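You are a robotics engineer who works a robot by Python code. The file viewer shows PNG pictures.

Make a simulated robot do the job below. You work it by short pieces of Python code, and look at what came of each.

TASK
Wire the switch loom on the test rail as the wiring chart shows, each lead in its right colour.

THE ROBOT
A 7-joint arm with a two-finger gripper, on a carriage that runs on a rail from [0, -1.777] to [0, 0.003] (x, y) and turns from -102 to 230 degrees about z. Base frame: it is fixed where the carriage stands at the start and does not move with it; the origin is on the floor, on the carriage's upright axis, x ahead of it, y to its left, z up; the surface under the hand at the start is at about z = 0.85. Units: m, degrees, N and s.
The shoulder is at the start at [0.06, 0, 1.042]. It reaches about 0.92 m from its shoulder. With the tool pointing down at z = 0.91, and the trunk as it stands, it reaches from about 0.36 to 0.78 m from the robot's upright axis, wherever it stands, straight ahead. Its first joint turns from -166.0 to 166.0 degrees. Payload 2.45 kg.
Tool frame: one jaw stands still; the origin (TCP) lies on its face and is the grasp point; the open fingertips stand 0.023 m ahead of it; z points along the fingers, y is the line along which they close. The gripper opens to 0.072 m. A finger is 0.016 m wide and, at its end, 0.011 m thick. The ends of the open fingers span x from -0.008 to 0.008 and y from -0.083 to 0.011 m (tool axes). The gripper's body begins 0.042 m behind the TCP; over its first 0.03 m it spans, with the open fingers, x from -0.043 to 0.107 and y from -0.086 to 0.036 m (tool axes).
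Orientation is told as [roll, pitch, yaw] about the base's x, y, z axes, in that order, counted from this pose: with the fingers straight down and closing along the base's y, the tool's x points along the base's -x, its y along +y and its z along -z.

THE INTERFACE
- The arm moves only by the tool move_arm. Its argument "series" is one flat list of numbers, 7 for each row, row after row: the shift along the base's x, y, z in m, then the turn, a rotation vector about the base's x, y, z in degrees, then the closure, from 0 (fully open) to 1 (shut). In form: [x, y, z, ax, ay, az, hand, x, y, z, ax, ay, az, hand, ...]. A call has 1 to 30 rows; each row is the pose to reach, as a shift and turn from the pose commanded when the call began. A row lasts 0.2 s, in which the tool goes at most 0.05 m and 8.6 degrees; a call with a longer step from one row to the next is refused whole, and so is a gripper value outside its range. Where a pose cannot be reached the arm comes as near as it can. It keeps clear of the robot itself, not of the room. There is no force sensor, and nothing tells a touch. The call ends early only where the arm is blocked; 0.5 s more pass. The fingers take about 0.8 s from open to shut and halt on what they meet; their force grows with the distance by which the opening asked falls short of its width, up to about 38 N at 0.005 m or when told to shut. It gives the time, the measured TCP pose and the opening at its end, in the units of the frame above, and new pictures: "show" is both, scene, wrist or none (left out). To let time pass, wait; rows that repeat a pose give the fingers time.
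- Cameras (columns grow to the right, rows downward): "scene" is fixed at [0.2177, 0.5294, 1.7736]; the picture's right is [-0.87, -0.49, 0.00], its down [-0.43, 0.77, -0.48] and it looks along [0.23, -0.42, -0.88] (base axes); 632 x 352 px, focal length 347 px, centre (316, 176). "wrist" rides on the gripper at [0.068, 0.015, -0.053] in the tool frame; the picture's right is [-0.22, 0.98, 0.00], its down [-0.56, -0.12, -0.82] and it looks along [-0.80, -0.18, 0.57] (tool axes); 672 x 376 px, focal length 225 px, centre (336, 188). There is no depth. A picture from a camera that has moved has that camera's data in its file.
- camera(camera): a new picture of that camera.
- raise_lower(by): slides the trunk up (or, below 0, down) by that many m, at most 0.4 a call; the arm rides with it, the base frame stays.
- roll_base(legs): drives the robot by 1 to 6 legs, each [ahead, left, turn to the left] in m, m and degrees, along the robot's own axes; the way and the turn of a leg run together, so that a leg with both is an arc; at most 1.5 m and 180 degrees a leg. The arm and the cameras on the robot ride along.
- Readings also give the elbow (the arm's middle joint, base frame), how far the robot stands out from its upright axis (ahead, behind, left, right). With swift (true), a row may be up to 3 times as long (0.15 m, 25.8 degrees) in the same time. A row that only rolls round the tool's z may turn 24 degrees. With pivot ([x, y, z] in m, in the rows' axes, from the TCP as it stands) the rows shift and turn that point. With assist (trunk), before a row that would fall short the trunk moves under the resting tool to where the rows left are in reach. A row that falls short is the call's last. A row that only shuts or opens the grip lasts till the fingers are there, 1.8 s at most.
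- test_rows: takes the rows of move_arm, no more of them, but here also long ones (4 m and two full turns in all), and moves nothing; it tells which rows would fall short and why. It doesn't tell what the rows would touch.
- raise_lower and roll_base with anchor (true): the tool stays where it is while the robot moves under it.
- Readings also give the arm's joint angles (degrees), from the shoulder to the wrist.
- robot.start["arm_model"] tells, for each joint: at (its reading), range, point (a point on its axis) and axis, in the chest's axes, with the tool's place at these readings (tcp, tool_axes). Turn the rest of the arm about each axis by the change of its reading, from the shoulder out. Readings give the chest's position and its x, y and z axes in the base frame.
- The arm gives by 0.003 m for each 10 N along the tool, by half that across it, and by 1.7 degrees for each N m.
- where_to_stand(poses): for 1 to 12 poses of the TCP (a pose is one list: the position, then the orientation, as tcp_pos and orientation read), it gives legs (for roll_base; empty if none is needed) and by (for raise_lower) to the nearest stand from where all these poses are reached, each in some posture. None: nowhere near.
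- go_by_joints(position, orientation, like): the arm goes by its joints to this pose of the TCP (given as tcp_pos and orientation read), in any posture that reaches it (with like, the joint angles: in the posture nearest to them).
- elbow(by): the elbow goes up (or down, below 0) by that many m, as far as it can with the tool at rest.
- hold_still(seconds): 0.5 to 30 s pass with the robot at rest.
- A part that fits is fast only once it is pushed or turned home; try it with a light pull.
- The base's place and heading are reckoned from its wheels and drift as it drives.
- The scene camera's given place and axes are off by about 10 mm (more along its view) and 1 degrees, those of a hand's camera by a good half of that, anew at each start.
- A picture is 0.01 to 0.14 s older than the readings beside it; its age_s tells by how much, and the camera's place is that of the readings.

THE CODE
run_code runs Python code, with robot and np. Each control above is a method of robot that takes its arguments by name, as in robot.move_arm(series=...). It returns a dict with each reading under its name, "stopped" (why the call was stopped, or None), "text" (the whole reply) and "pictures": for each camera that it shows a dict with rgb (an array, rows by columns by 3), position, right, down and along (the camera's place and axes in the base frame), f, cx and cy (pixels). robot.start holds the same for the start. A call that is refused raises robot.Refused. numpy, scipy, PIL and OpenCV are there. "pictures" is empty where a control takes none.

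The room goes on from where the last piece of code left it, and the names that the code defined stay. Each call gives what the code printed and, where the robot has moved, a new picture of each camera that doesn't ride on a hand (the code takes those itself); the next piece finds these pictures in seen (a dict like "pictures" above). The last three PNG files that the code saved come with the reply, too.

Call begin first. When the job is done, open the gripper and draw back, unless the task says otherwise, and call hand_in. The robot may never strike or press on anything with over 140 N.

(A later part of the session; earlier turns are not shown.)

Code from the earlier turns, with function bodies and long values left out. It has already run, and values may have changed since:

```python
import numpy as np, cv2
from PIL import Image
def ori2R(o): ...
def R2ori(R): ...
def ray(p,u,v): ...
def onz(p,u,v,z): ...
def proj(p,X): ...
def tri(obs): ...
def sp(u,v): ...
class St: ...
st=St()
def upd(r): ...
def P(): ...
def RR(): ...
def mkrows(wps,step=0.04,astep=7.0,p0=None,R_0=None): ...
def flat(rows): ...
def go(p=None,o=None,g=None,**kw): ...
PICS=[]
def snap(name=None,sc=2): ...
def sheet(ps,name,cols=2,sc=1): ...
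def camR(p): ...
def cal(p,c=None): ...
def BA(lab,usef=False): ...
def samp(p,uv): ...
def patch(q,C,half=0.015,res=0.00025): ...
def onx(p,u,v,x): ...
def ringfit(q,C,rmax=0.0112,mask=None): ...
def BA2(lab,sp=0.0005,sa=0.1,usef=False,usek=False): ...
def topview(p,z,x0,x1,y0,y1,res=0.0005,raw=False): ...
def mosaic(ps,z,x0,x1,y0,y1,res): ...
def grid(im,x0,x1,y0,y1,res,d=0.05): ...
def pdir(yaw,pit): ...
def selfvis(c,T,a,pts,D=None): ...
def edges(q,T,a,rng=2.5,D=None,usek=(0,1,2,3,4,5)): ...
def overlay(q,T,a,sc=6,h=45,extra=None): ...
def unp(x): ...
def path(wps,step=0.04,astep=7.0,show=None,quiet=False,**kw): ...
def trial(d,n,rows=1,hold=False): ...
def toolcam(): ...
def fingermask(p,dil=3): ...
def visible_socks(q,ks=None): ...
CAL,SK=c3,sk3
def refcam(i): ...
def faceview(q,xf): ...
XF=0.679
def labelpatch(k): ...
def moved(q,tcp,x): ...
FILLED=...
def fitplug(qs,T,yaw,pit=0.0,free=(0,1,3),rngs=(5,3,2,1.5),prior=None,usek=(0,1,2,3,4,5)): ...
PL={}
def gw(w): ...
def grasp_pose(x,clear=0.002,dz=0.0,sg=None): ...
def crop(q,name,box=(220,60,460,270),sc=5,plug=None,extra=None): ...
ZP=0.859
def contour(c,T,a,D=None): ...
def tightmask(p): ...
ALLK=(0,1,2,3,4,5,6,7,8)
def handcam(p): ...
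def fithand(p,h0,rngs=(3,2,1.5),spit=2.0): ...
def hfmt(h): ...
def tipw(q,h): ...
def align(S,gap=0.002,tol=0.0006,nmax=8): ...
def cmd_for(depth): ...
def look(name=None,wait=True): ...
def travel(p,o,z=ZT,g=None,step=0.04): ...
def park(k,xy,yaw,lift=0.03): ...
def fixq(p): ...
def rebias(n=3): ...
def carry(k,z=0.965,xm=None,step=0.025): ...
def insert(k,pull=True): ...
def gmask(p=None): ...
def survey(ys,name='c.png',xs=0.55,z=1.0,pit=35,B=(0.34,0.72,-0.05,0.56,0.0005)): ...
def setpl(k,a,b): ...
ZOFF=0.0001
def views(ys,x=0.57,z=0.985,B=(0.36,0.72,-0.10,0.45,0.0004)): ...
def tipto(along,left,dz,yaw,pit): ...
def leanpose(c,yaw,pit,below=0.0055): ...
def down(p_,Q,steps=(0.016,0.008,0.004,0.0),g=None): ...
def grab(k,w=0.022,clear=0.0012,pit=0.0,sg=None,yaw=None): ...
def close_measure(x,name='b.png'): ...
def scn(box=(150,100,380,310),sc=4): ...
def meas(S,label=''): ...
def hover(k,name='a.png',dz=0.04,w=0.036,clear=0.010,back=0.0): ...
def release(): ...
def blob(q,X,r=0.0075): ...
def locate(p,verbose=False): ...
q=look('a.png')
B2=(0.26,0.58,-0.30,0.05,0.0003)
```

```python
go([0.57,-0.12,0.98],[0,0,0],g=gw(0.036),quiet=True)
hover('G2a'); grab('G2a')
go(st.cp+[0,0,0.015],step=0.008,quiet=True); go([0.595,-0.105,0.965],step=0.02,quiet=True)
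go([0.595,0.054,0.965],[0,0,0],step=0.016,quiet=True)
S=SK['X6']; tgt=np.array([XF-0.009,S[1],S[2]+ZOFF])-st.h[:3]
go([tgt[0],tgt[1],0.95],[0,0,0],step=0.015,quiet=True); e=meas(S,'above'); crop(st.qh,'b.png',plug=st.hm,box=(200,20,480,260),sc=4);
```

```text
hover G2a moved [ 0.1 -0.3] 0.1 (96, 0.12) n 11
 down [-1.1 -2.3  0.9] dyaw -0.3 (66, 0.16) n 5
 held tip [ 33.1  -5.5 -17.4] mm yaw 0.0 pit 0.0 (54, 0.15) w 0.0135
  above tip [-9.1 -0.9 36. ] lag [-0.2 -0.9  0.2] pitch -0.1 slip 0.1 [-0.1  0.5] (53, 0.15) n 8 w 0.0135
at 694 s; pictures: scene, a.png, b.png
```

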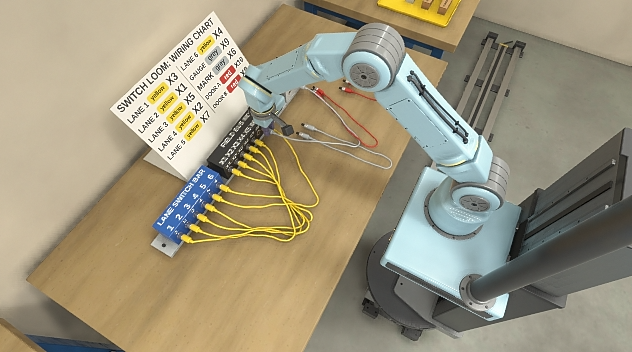

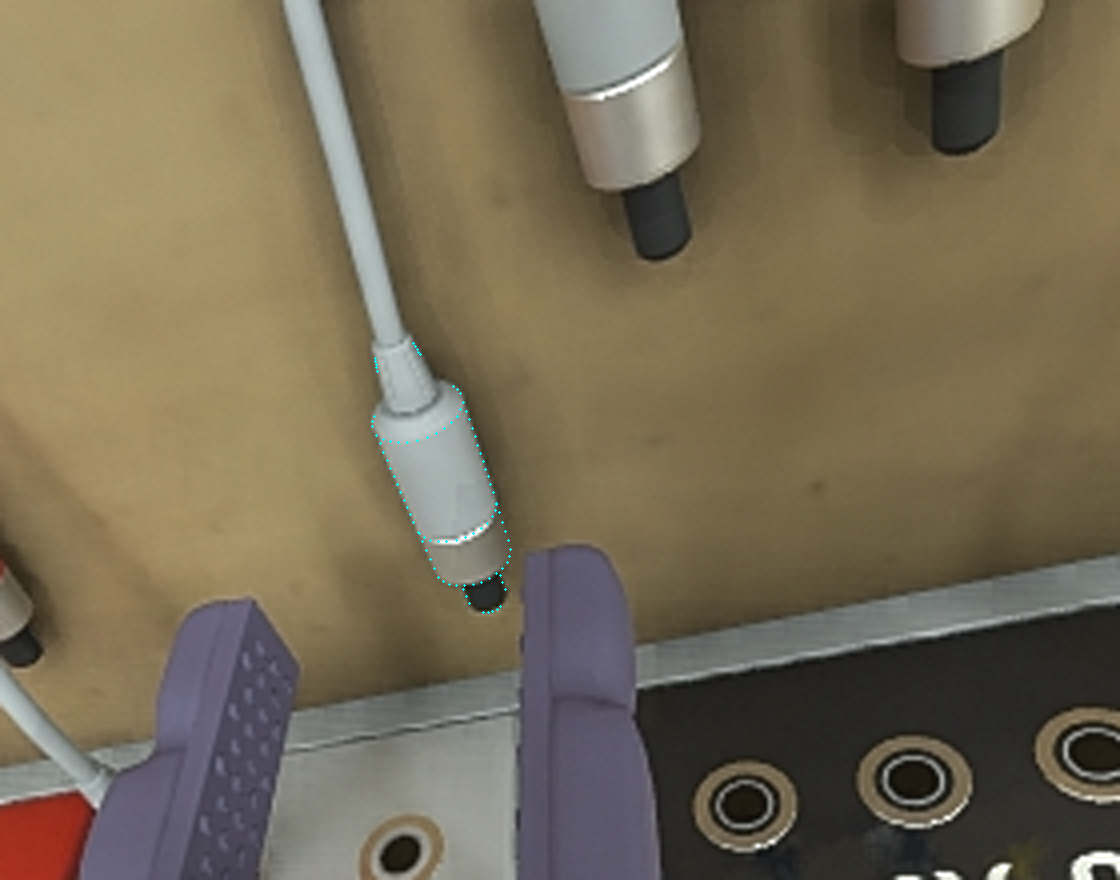

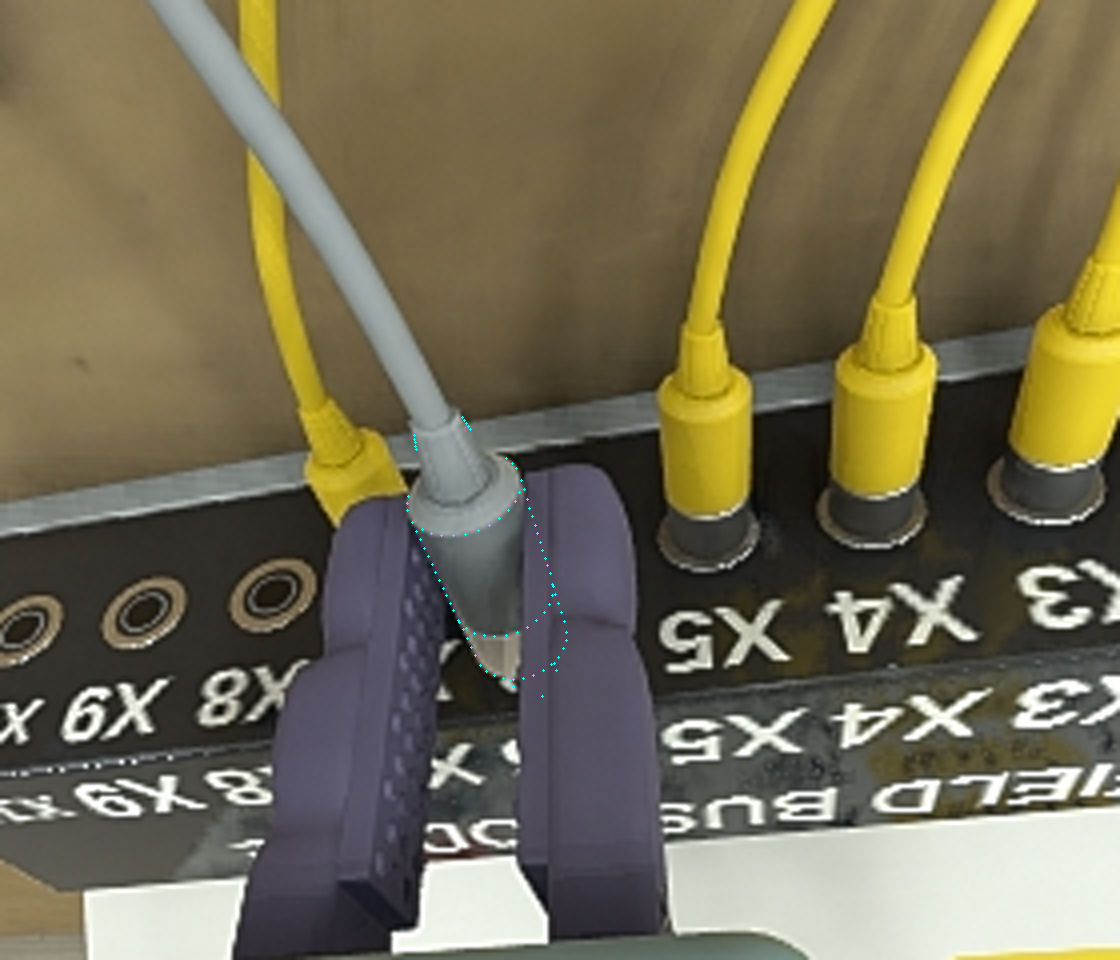

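```python
go(tgt,step=0.008,quiet=True); insert('X6')
views([0.02,-0.31],x=0.54,B=(0.36,0.72,-0.40,0.10,0.0004))
```

```text
start tip [-7.8  0.3 -0.4] lag [ 1.   0.2 -0.5] pitch -0.1 slip 0.2 [0.1 0.5] (53, 0.13) n 8 w 0.0135
  align tip [-6.3 -0.1 -0.5] lag [ 0.6  0.2 -1. ] pitch -0.1 slip 0.3 [0.2 0.9] (52, 0.14) n 8 w 0.0135
  align tip [-4.1 -0.3  0.1] lag [ 0.7 -0.1 -0.6] pitch -0.1 slip 0.3 [0.2 0.8] (52, 0.14) n 8 w 0.0135
  align tip [-4.1 -0.3  0.2] lag [-0.3 -0.2 -0.6] pitch -0.1 slip 0.2 [0.2 0.7] (52, 0.14) n 8 w 0.0135
  in4 tip [ 3.1 -0.3  0.2] lag [-1.2 -0.4 -0.3] pitch 0.2 slip 0.7 [0.7 1.4] (52, 0.11) n 8 w 0.0134
  in18 tip [12.3 -0.2  0. ] lag [-5.3 -0.1 -0.2] pitch 0.7 slip 0.7 [0.6 1.5] (51, 0.15) n 10 w 0.0136
  pull tip [12.2 -0.2  0.1] lag [ 2.  -0.1 -0.6] pitch -0.2 slip 0.6 [0.4 1.3] (51, 0.16) n 10 w 0.0136
  rest tip [12.3 -0.2  0. ] lag [-0.3 -0.1 -0.4] pitch 0.4 slip 0.6 [0.4 1.4] (51, 0.15) n 10 w 0.0136
X6 done
at 713 s; pictures: scene, b.png, a.png, c.png
```

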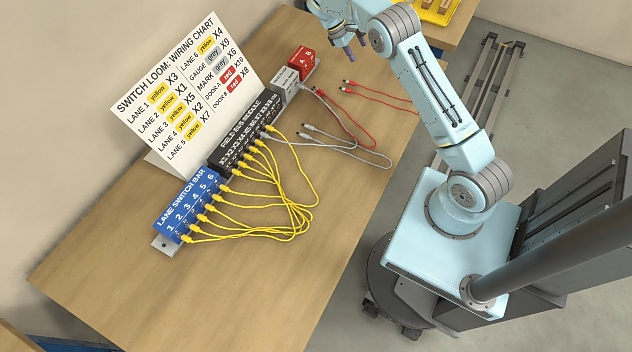

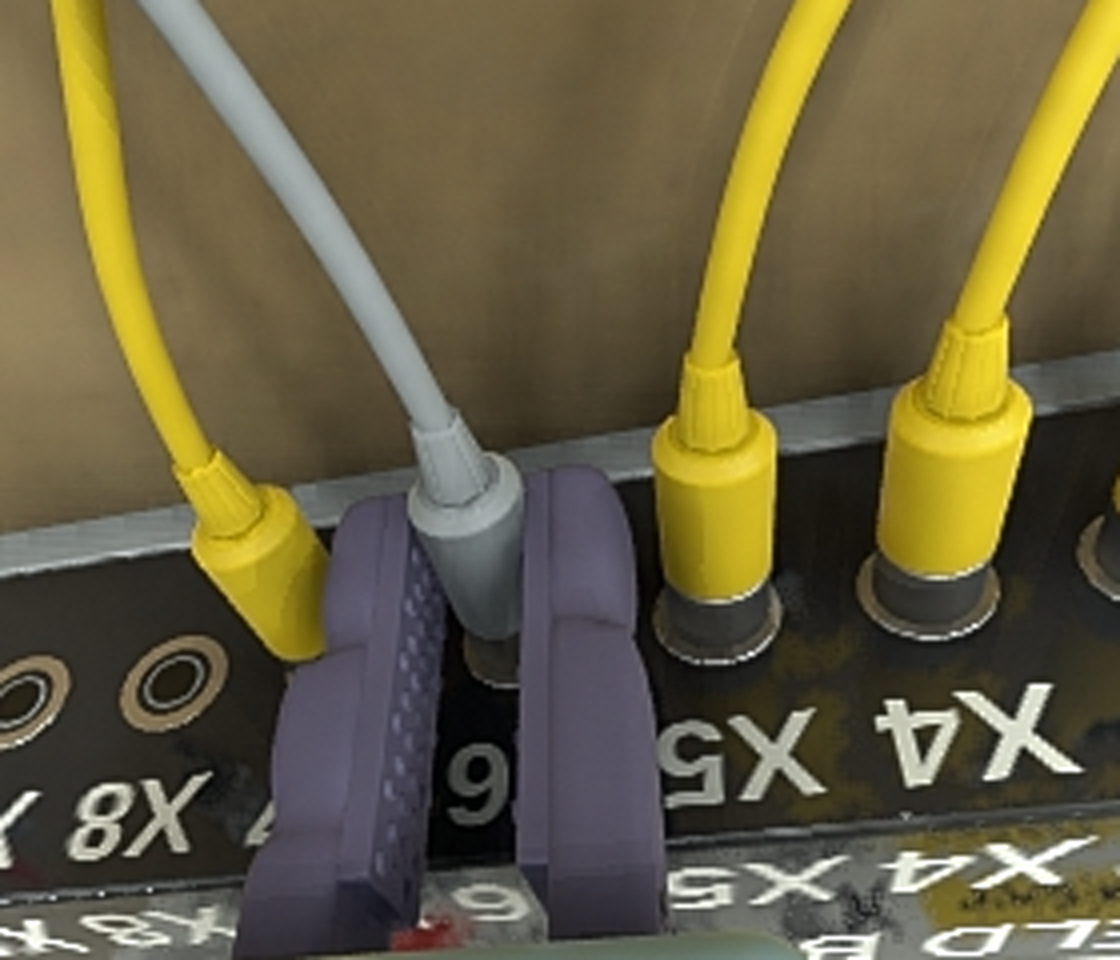

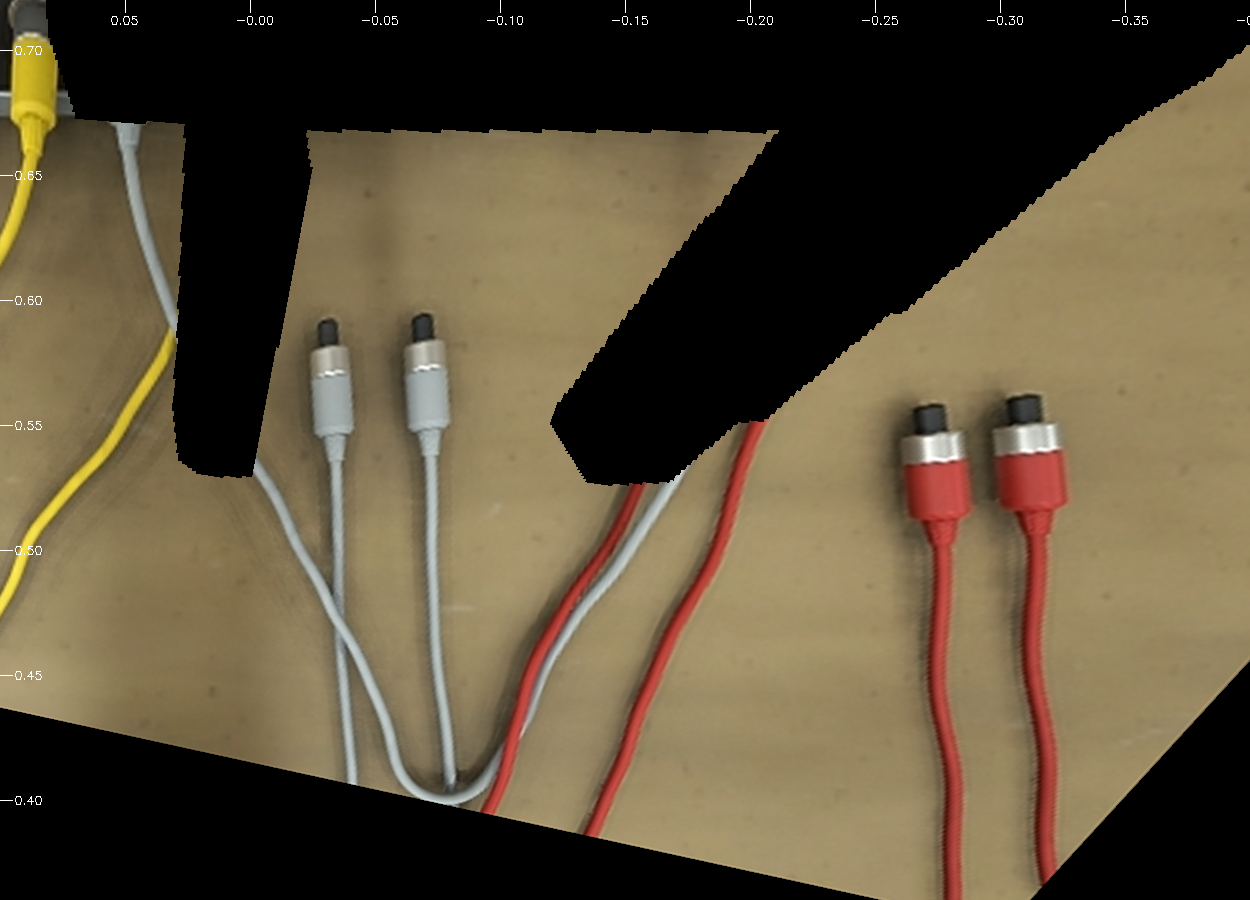

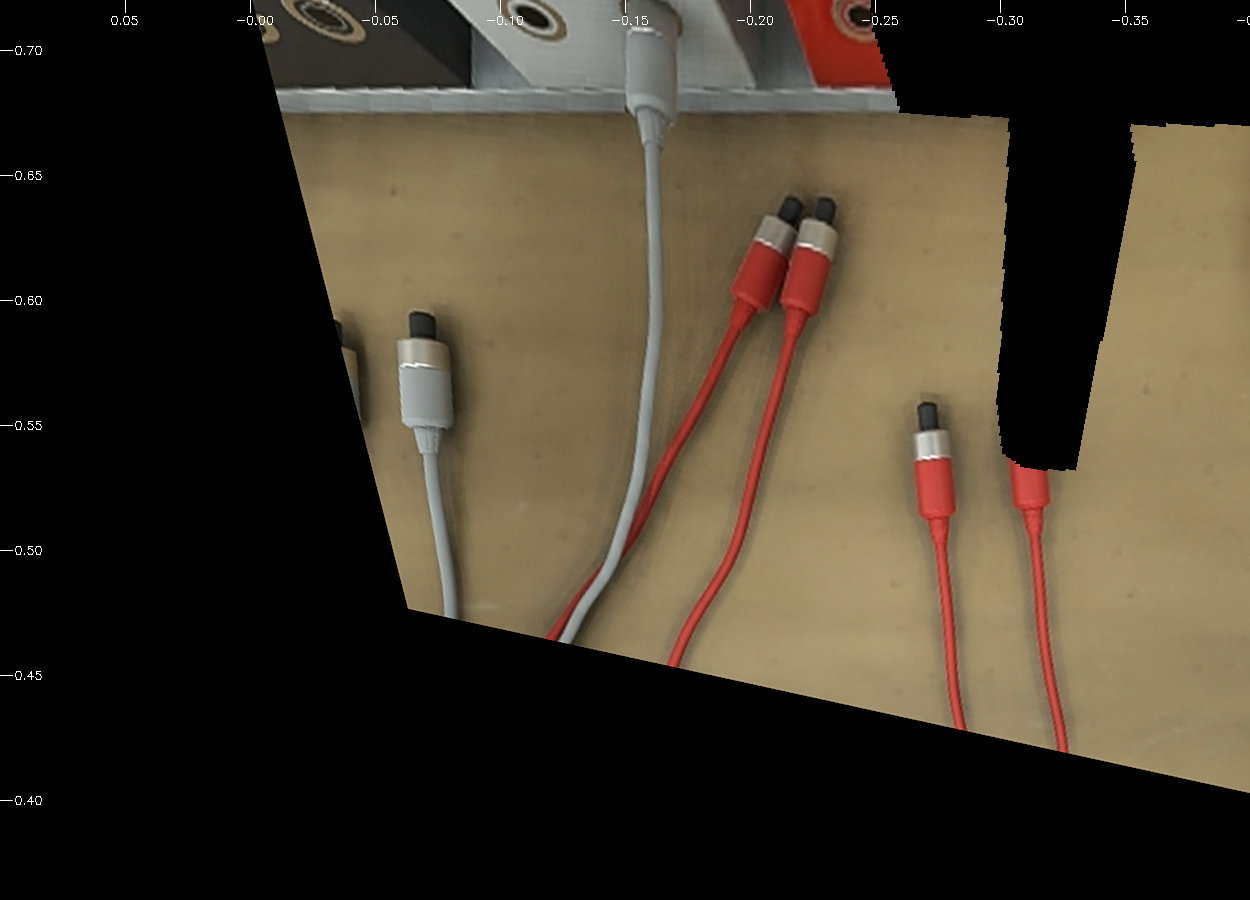

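```python
setpl('G1a',(327,320),(335,435)); setpl('G1b',(422,313),(429,428))
go([0.55,-0.05,0.98],[0,0,0],g=gw(0.036),quiet=True)
hover('G1a'); grab('G1a'); carry('X9',z=0.935); insert('X9')
views([0.0],x=0.56,B=(0.40,0.72,-0.30,0.10,0.0004))
```

```text
G1a [ 0.5914 -0.0299] 3.6 (118, 0.14)
G1b [ 0.5934 -0.0679] 3.2 (201, 0.22)
hover G1a moved [-0.2 -0.2] -0.2 (92, 0.12) n 5
 down [-0.8 -1.6 -0.2] dyaw -0.3 (70, 0.18) n 3
 held tip [ 33.   -5.4 -18.6] mm yaw 0.0 pit 0.0 (54, 0.12) w 0.0131
  front tip [-9.   0.5  0.7] lag [0.9 0.4 0.8] pitch 0.2 slip 0.1 [-0.4 -0.2] (54, 0.12) n 7 w 0.0131
  start tip [-9.   0.5  0.8] lag [0.9 0.4 0.9] pitch 0.2 slip 0.1 [-0.4 -0.2] (54, 0.11) n 7 w 0.0131
  align tip [-5.5  0.6 -0.7] lag [1.3 1.1 0.2] pitch 0.2 slip 0.2 [-0.3 -0.1] (54, 0.15) n 7 w 0.0131
  align tip [-4.1  0.2 -0.8] lag [ 0.9  0.9 -0.3] pitch 0.2 slip 0.1 [-0.4 -0.1] (54, 0.14) n 7 w 0.0131
  align tip [-4.2  0.2 -0.8] lag [-0.1  1.  -0.6] pitch 0.2 slip 0.1 [-0.4 -0.1] (54, 0.14) n 7 w 0.0131
  in4 tip [ 2.5 -0.1 -0.1] lag [-1.2  0.8  0.1] pitch 0.4 slip 0.2 [-0.3  0.1] (54, 0.16) n 7 w 0.0131
  in18 tip [12.3 -0.1 -0.3] lag [-5.4  0.7  0.3] pitch 1.0 slip 0.8 [0.2 2.3] (52, 0.26) n 7 w 0.0131
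  pull tip [12.2 -0.1 -0.1] lag [ 1.9  0.6 -0.4] pitch -0.5 slip 0.8 [0.2 2.1] (52, 0.25) n 7 w 0.0131
  rest tip [12.2 -0.1 -0.2] lag [-0.5  0.7 -0.2] pitch -0.1 slip 0.8 [0.3 2.1] (52, 0.21) n 7 w 0.0131
X9 done
at 741 s; pictures: scene, b.png, a.png
```

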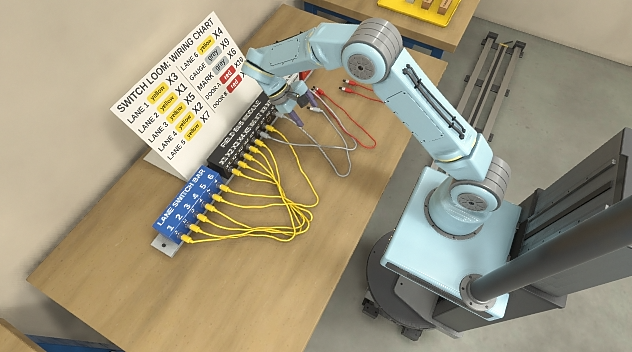

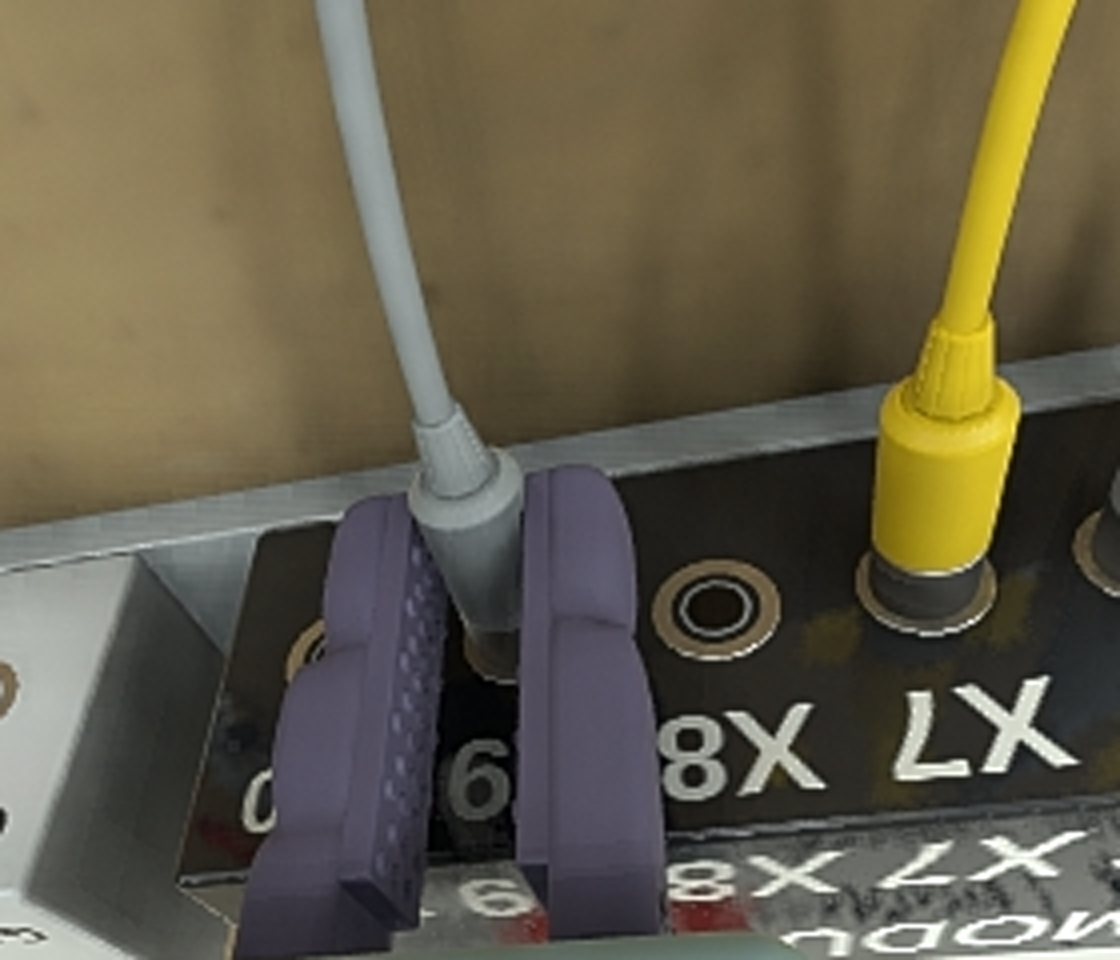

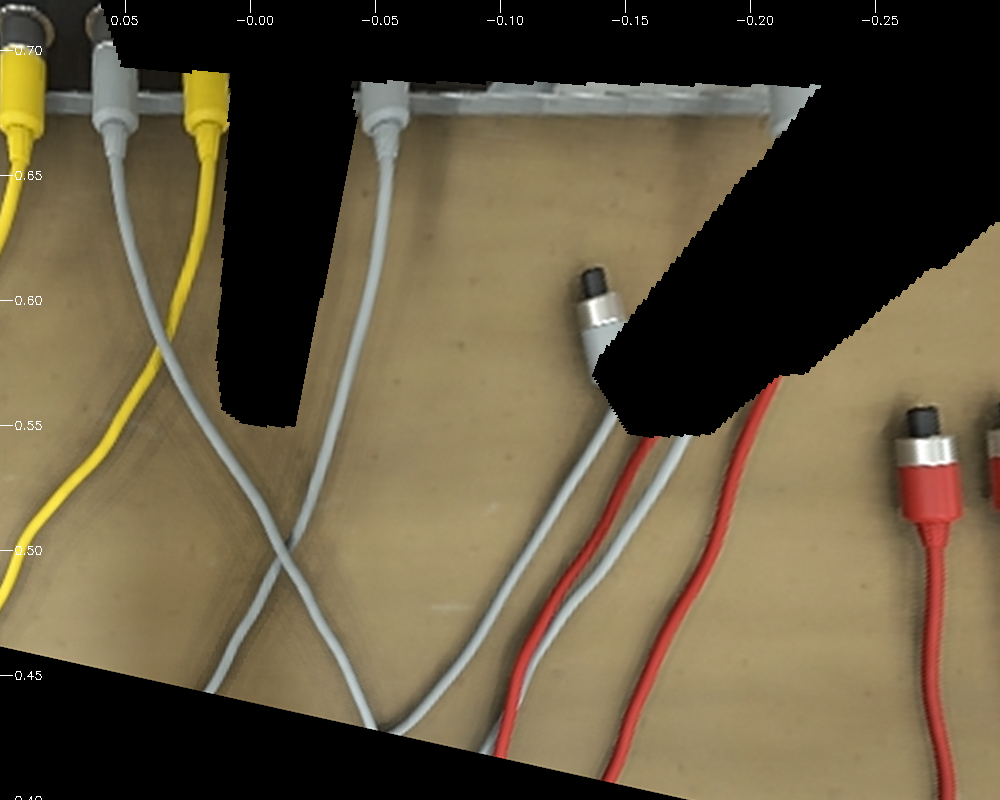

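```python
views([-0.20],x=0.56,B=(0.45,0.72,-0.34,0.0,0.0003))
Image.open('a.png').save('c.png')
PL['G1b']=np.array([0.611,-0.137,ZP,np.radians(8),0]); x,f=fitplug([st.q],PL['G1b'][:3],PL['G1b'][3],usek=ALLK); print(x,f); PL['G1b']=x
crop(st.q,'b.png',plug=x,box=(350,80,550,260),sc=4);
```

```text
[ 0.6123 -0.1376  0.859   0.2053  0.    ] (101, 0.16)
at 743 s; pictures: scene, a.png, c.png, b.png
```

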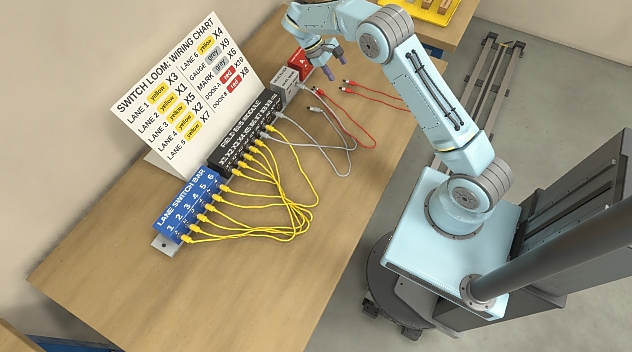

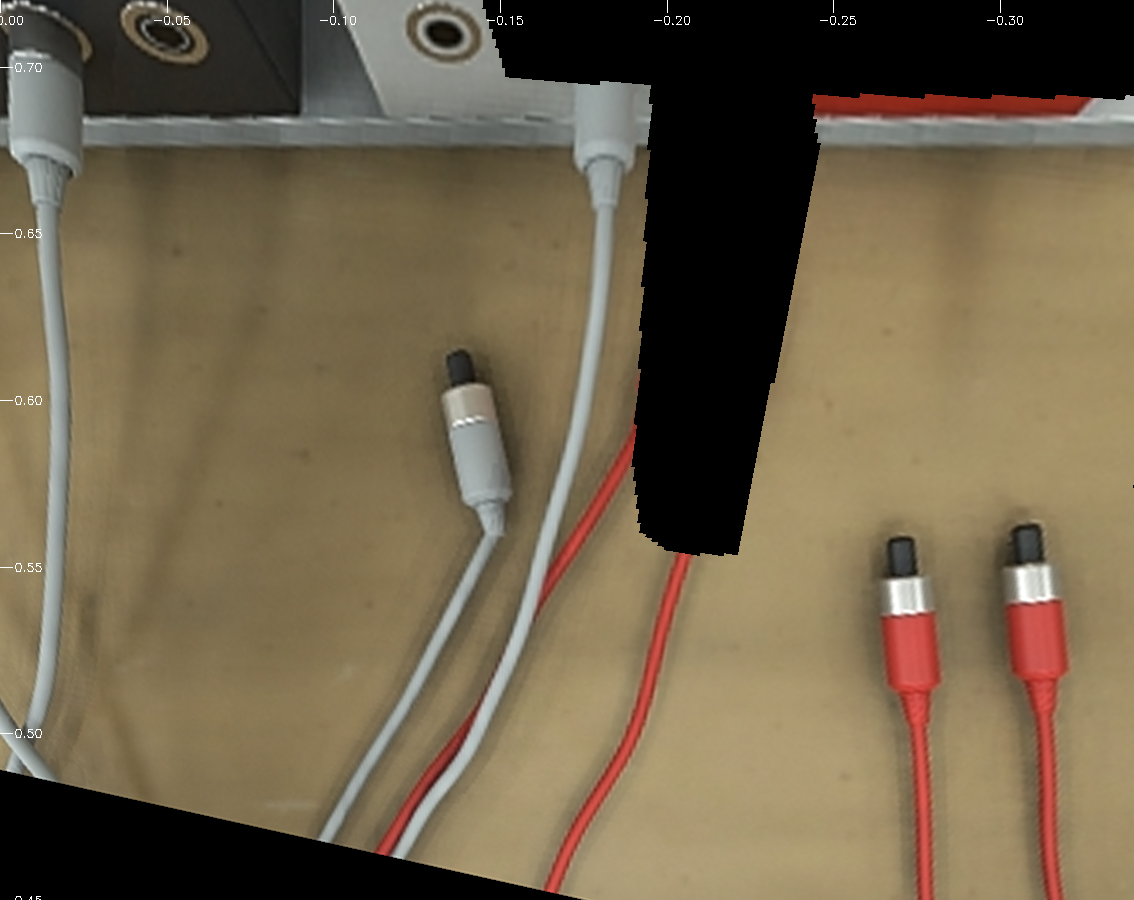

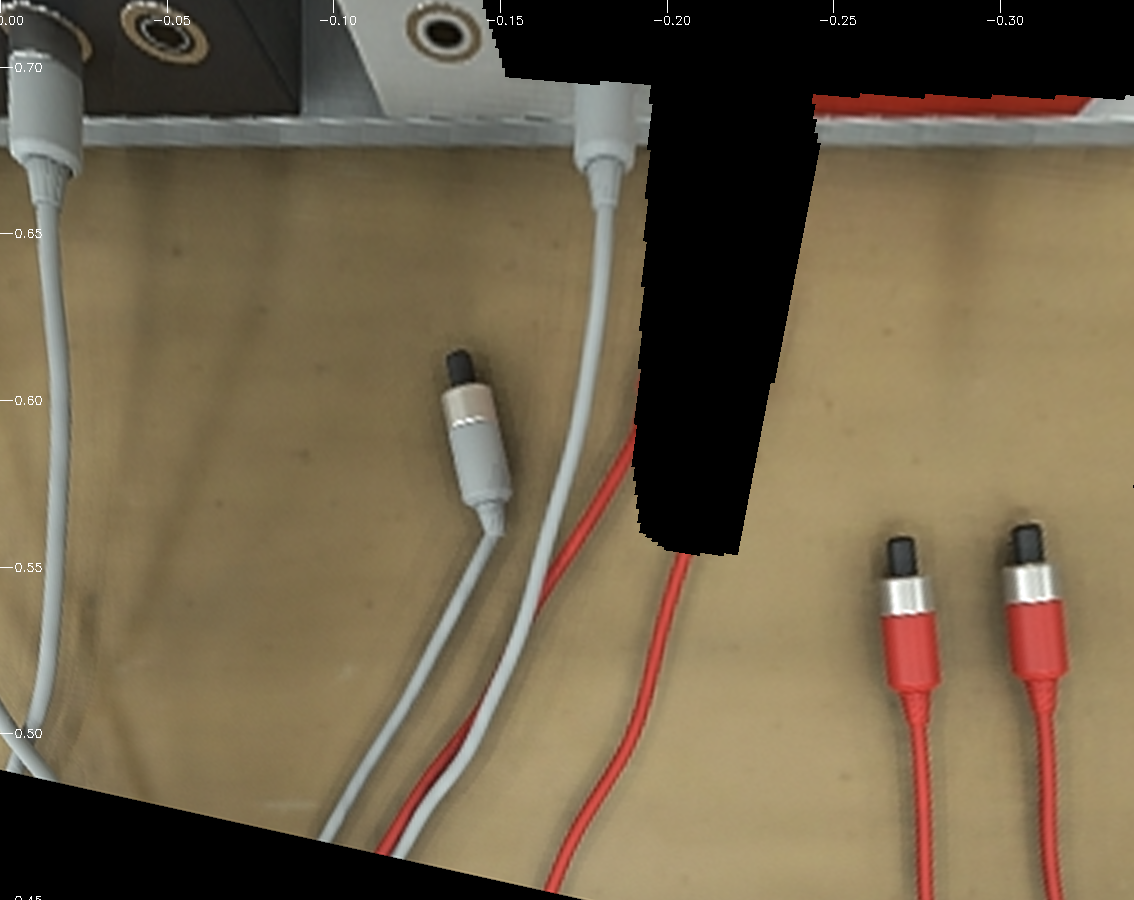

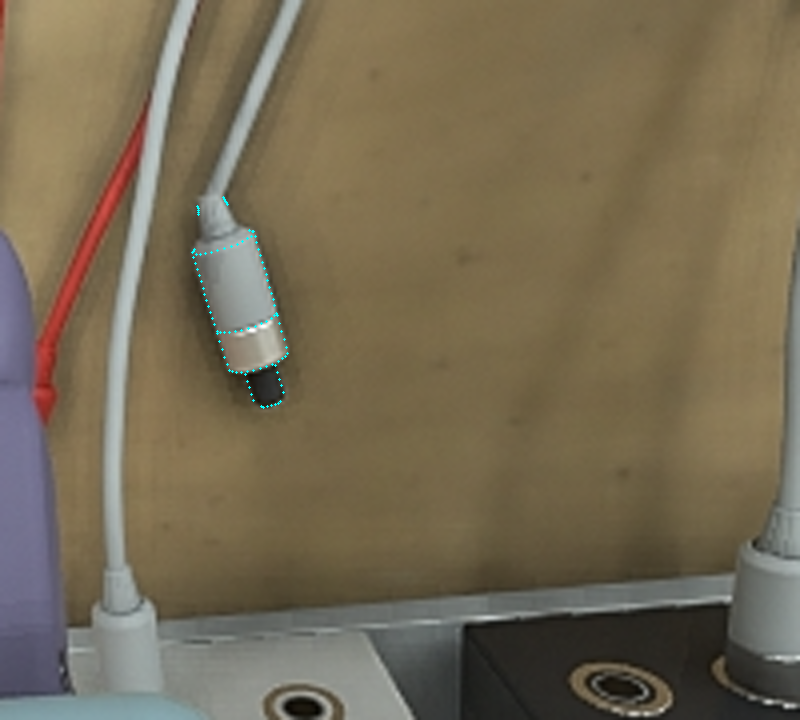

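```python
print(PL); print(SK); print(FILLED); print(P())
```

```text
{'Y1a': array([0.6555, 0.4297, 0.859 , 0.3767, 0.    ]), 'Y1b': array([0.5988, 0.4793, 0.859 , 0.3194, 0.    ]), 'Y2a': array([0.6341, 0.3617, 0.859 , 0.0437, 0.    ]), 'Y2b': array([0.6123, 0.3213, 0.859 , 0.0241, 0.    ]), 'Y3a': array([ 0.6369,  0.0563,  0.859 , -0.4991,  0.    ]), 'Y3b': array([0.6371, 0.2535, 0.859 , 0.3552, 0.    ]), 'Y4a': array([ 0.5529,  0.1823,  0.859 , -0.2619,  0.    ]), 'Y4b': array([ 0.5526,  0.1434,  0.859 , -0.8951,  0.    ]), 'Y5a': array([0.5453, 0.4215, 0.859 , 0.9612, 0.    ]), 'Y5b': array([ 0.6362,  0.0917,  0.859 , -0.1867,  0.    ]), 'Y6a': array([ 0.6666,  0.0433,  0.859 , -0.1254,  0.    ]), 'Y6b': array([0.6454, 0.0219, 0.859 , 0.1624, 0.    ]), 'G1a': array([ 0.5912, -0.0301,  0.859 ,  0.059 ,  0.    ]), 'G1b': array([ 0.6123, -0.1376,  0.859 ,  0.2053,  0.    ]), 'G2a': array([ 0.6505, -0.1134,  0.859 , -0.0735,  0.    ]), 'G2b': array([ 0.6233, -0.1387,  0.859 ,  0.2355,  0.    ]), 'R1a': array([ 0.6386, -0.2134,  0.859 , -0.2199,  0.    ]), 'R1b': array([ 0.6395, -0.229 ,  0.859 , -0.2334,  0.    ]), 'R2a': array([ 0.5572, -0.2701,  0.859 ,  0.0981,  0.    ]), 'R2b': array([ 0.5609, -0.3077,  0.859 ,  0.0966,  0.    ])}
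{'L1': array([0.6788, 0.429 , 0.8964]), 'L2': array([0.6787, 0.3949, 0.8965]), 'L3': array([0.6787, 0.3609, 0.8965]), 'L4': array([0.6788, 0.3269, 0.8965]), 'L5': array([0.6787, 0.2929, 0.8965]), 'L6': array([0.6788, 0.2589, 0.8965]), 'X1': array([0.6786, 0.1989, 0.8967]), 'X2': array([0.6787, 0.1689, 0.8967]), 'X3': array([0.6786, 0.1389, 0.8968]), 'X4': array([0.6786, 0.1089, 0.8968]), 'X5': array([0.6786, 0.0789, 0.8968]), 'X6': array([0.6787, 0.049 , 0.8967]), 'X7': array([0.6787, 0.019 , 0.8967]), 'X8': array([ 0.6787, -0.011 ,  0.8967]), 'X9': array([ 0.6788, -0.041 ,  0.8967]), 'X10': array([ 0.6787, -0.0711,  0.8968]), 'G': array([ 0.6787, -0.1411,  0.8967]), 'M': array([ 0.6788, -0.1811,  0.8966]), 'A': array([ 0.6788, -0.2512,  0.8968]), 'B': array([ 0.6788, -0.2962,  0.8968])}
{'X6', 'X4', 'X1', 'L4', 'L3', 'X3', 'X9', 'M', 'L5', 'L2', 'L6', 'X7', 'X2', 'X5', 'L1'}
[ 0.5626 -0.2027  0.9832]
at 743 s; pictures: none, as the robot has not moved
```

```python
go([0.56,-0.14,0.98],[0,0,5],g=gw(0.02),quiet=True)
hover('G1b',w=0.02,dz=0.05,clear=0.003)
Image.fromarray(st.q['rgb']).resize((1344,752)).save('c.png')
```

```text
hover G1b moved [ 0.2 -0. ] 0.2 (93, 0.11) n 7
at 746 s; pictures: scene, a.png, c.png
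```

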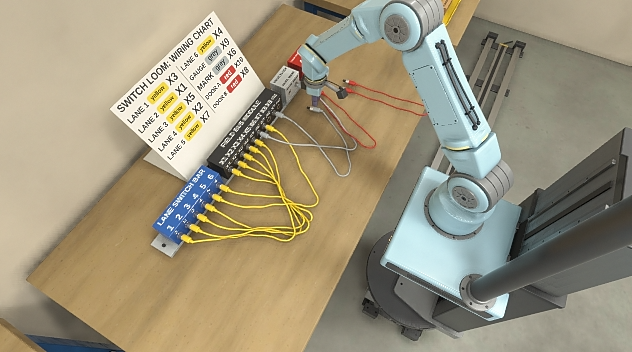

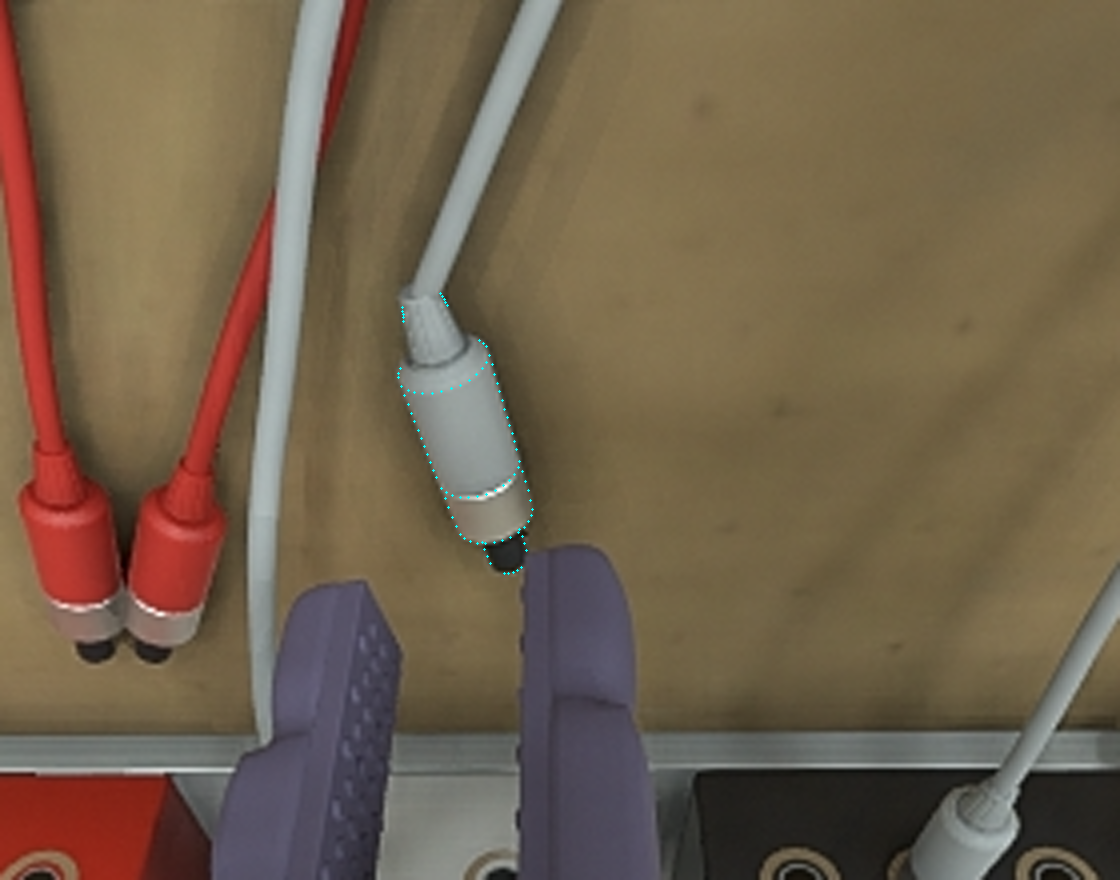

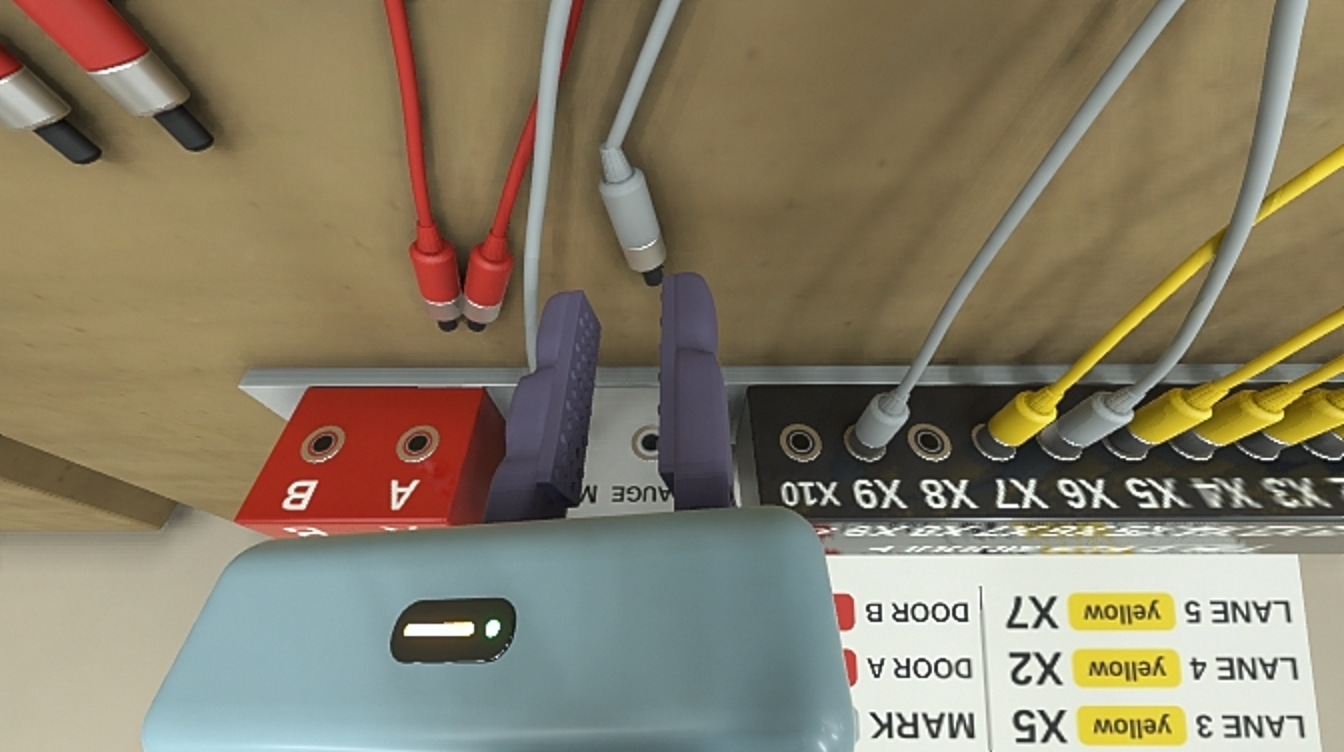

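```python
grab('G1b',w=0.019,clear=0.002)
```

```text
down [-1.  -1.7  1. ] dyaw -0.2 (57, 0.19) n 2
 held tip [ 33.2  -5.5 -17.7] mm yaw 0.0 pit 0.0 (54, 0.16) w 0.0136
at 752 s; pictures: scene, b.png
```

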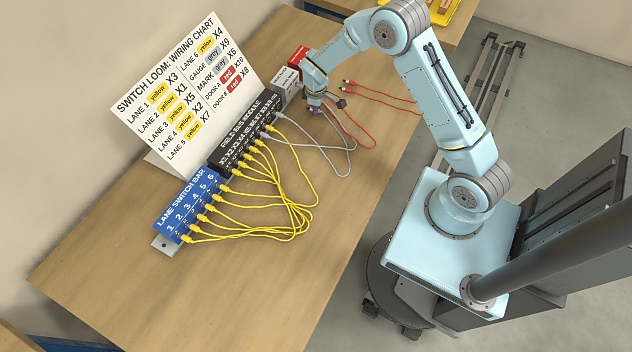

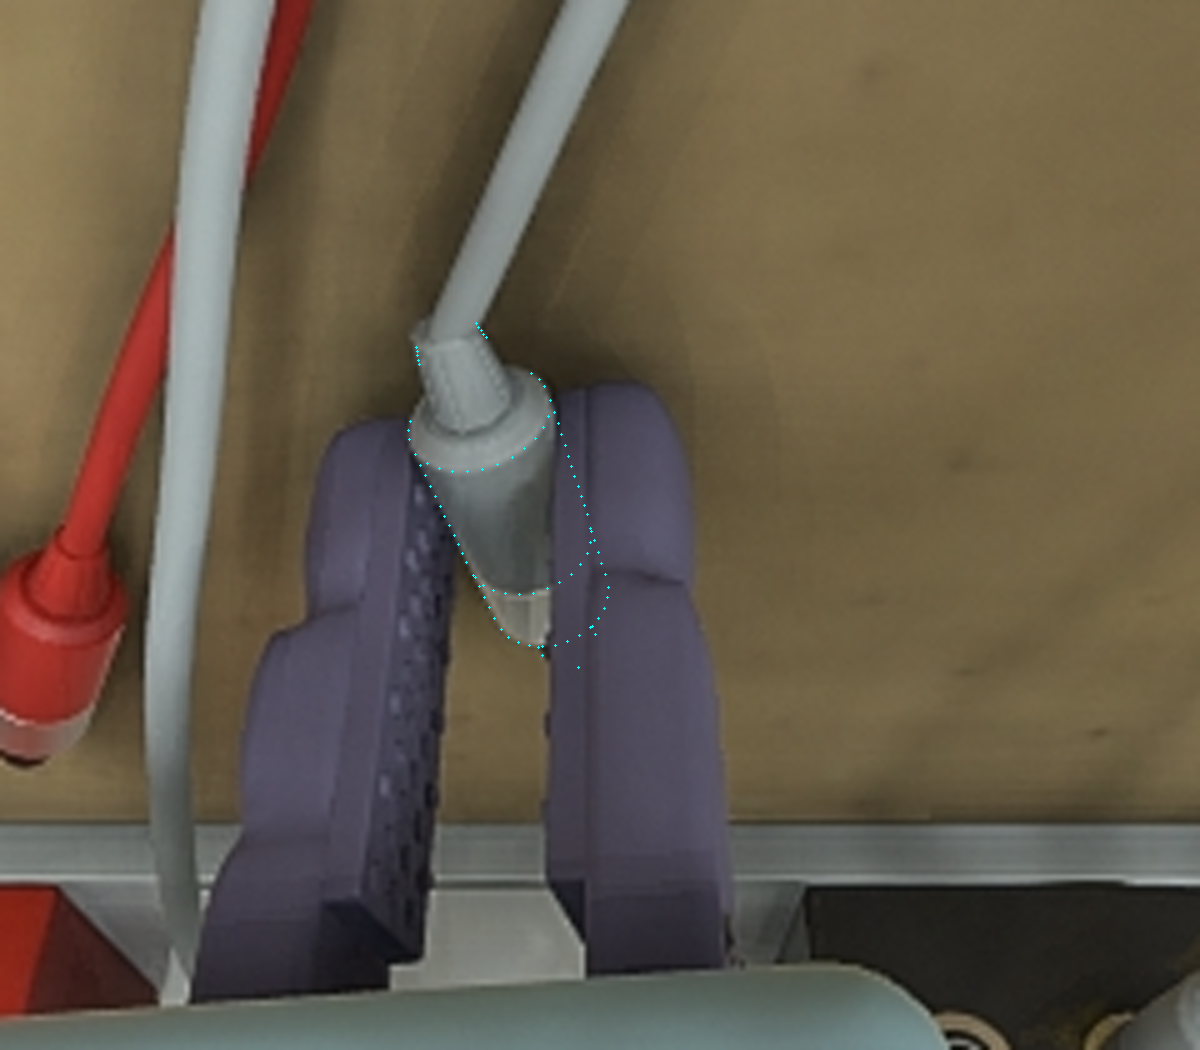

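```python
carry('G',z=0.935)
```

```text
front tip [-10.    0.8   0.3] lag [-0.2  0.7  0.2] pitch -0.2 slip 0.1 [ 0.2 -1.3] (52, 0.13) n 7 w 0.0136
at 755 s; pictures: scene, b.png
```

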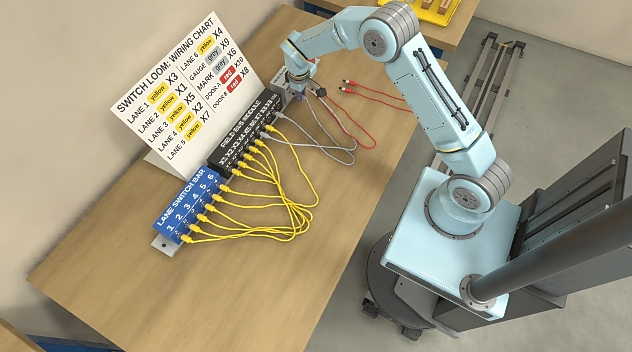

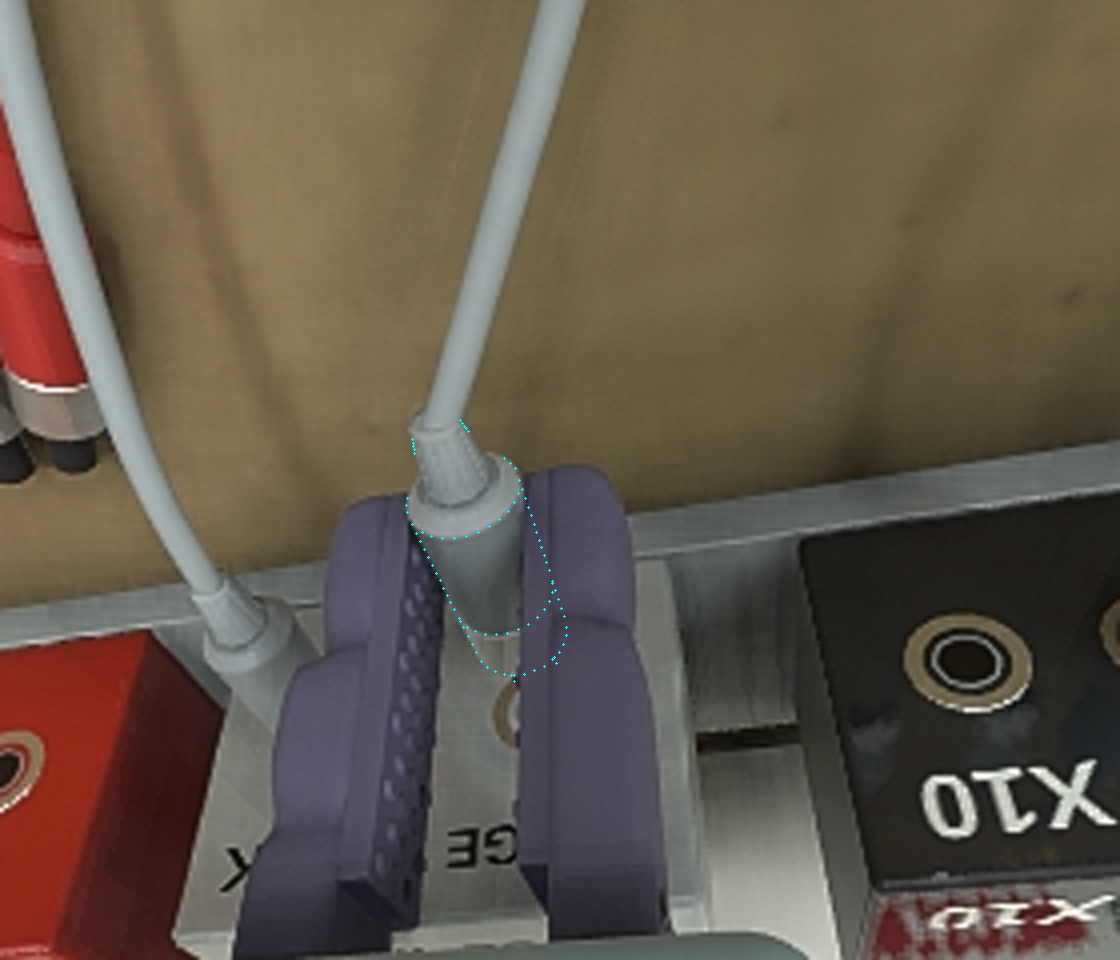

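```python
insert('G')
views([-0.13,-0.21],x=0.55,B=(0.36,0.72,-0.42,-0.04,0.0003))
```

```text
start tip [-9.9  0.7  0.4] lag [-0.1  0.6  0.3] pitch -0.2 slip 0.1 [ 0.1 -1.2] (52, 0.14) n 7 w 0.0136
  align tip [-6.7  0.1  0.2] lag [-0.8  0.7  0.5] pitch -0.2 slip 0.1 [ 0.1 -1.2] (53, 0.13) n 7 w 0.0136
  align tip [-3.9 -0.6  0.2] lag [-0.4  0.   0.6] pitch -0.1 slip 0.2 [ 0.1 -1.1] (54, 0.15) n 7 w 0.0136
  align tip [-2.5  0.1 -0.8] lag [ 0.   0.6 -0.4] pitch -0.2 slip 0.2 [ 0.1 -1. ] (54, 0.15) n 8 w 0.0136
  in4 tip [ 3.2 -0.2  0.1] lag [-1.6  0.3  0.4] pitch -0.1 slip 0.2 [-0.1 -0.8] (53, 0.15) n 6 w 0.0132
  in18 tip [12.  -0.2 -0. ] lag [-6.2  0.5  0.7] pitch 0.5 slip 0.3 [ 0.1 -0.4] (54, 0.15) n 6 w 0.0132
  pull tip [12.3 -0.1  0.1] lag [1.5 0.3 0.3] pitch -0.3 slip 0.6 [0.3 0.5] (52, 0.13) n 6 w 0.0132
  rest tip [12.4 -0.2  0.1] lag [-0.8  0.3  0.5] pitch 0.0 slip 0.6 [0.4 0.8] (52, 0.14) n 6 w 0.0132
G done
at 772 s; pictures: scene, b.png, a.png, c.png
```

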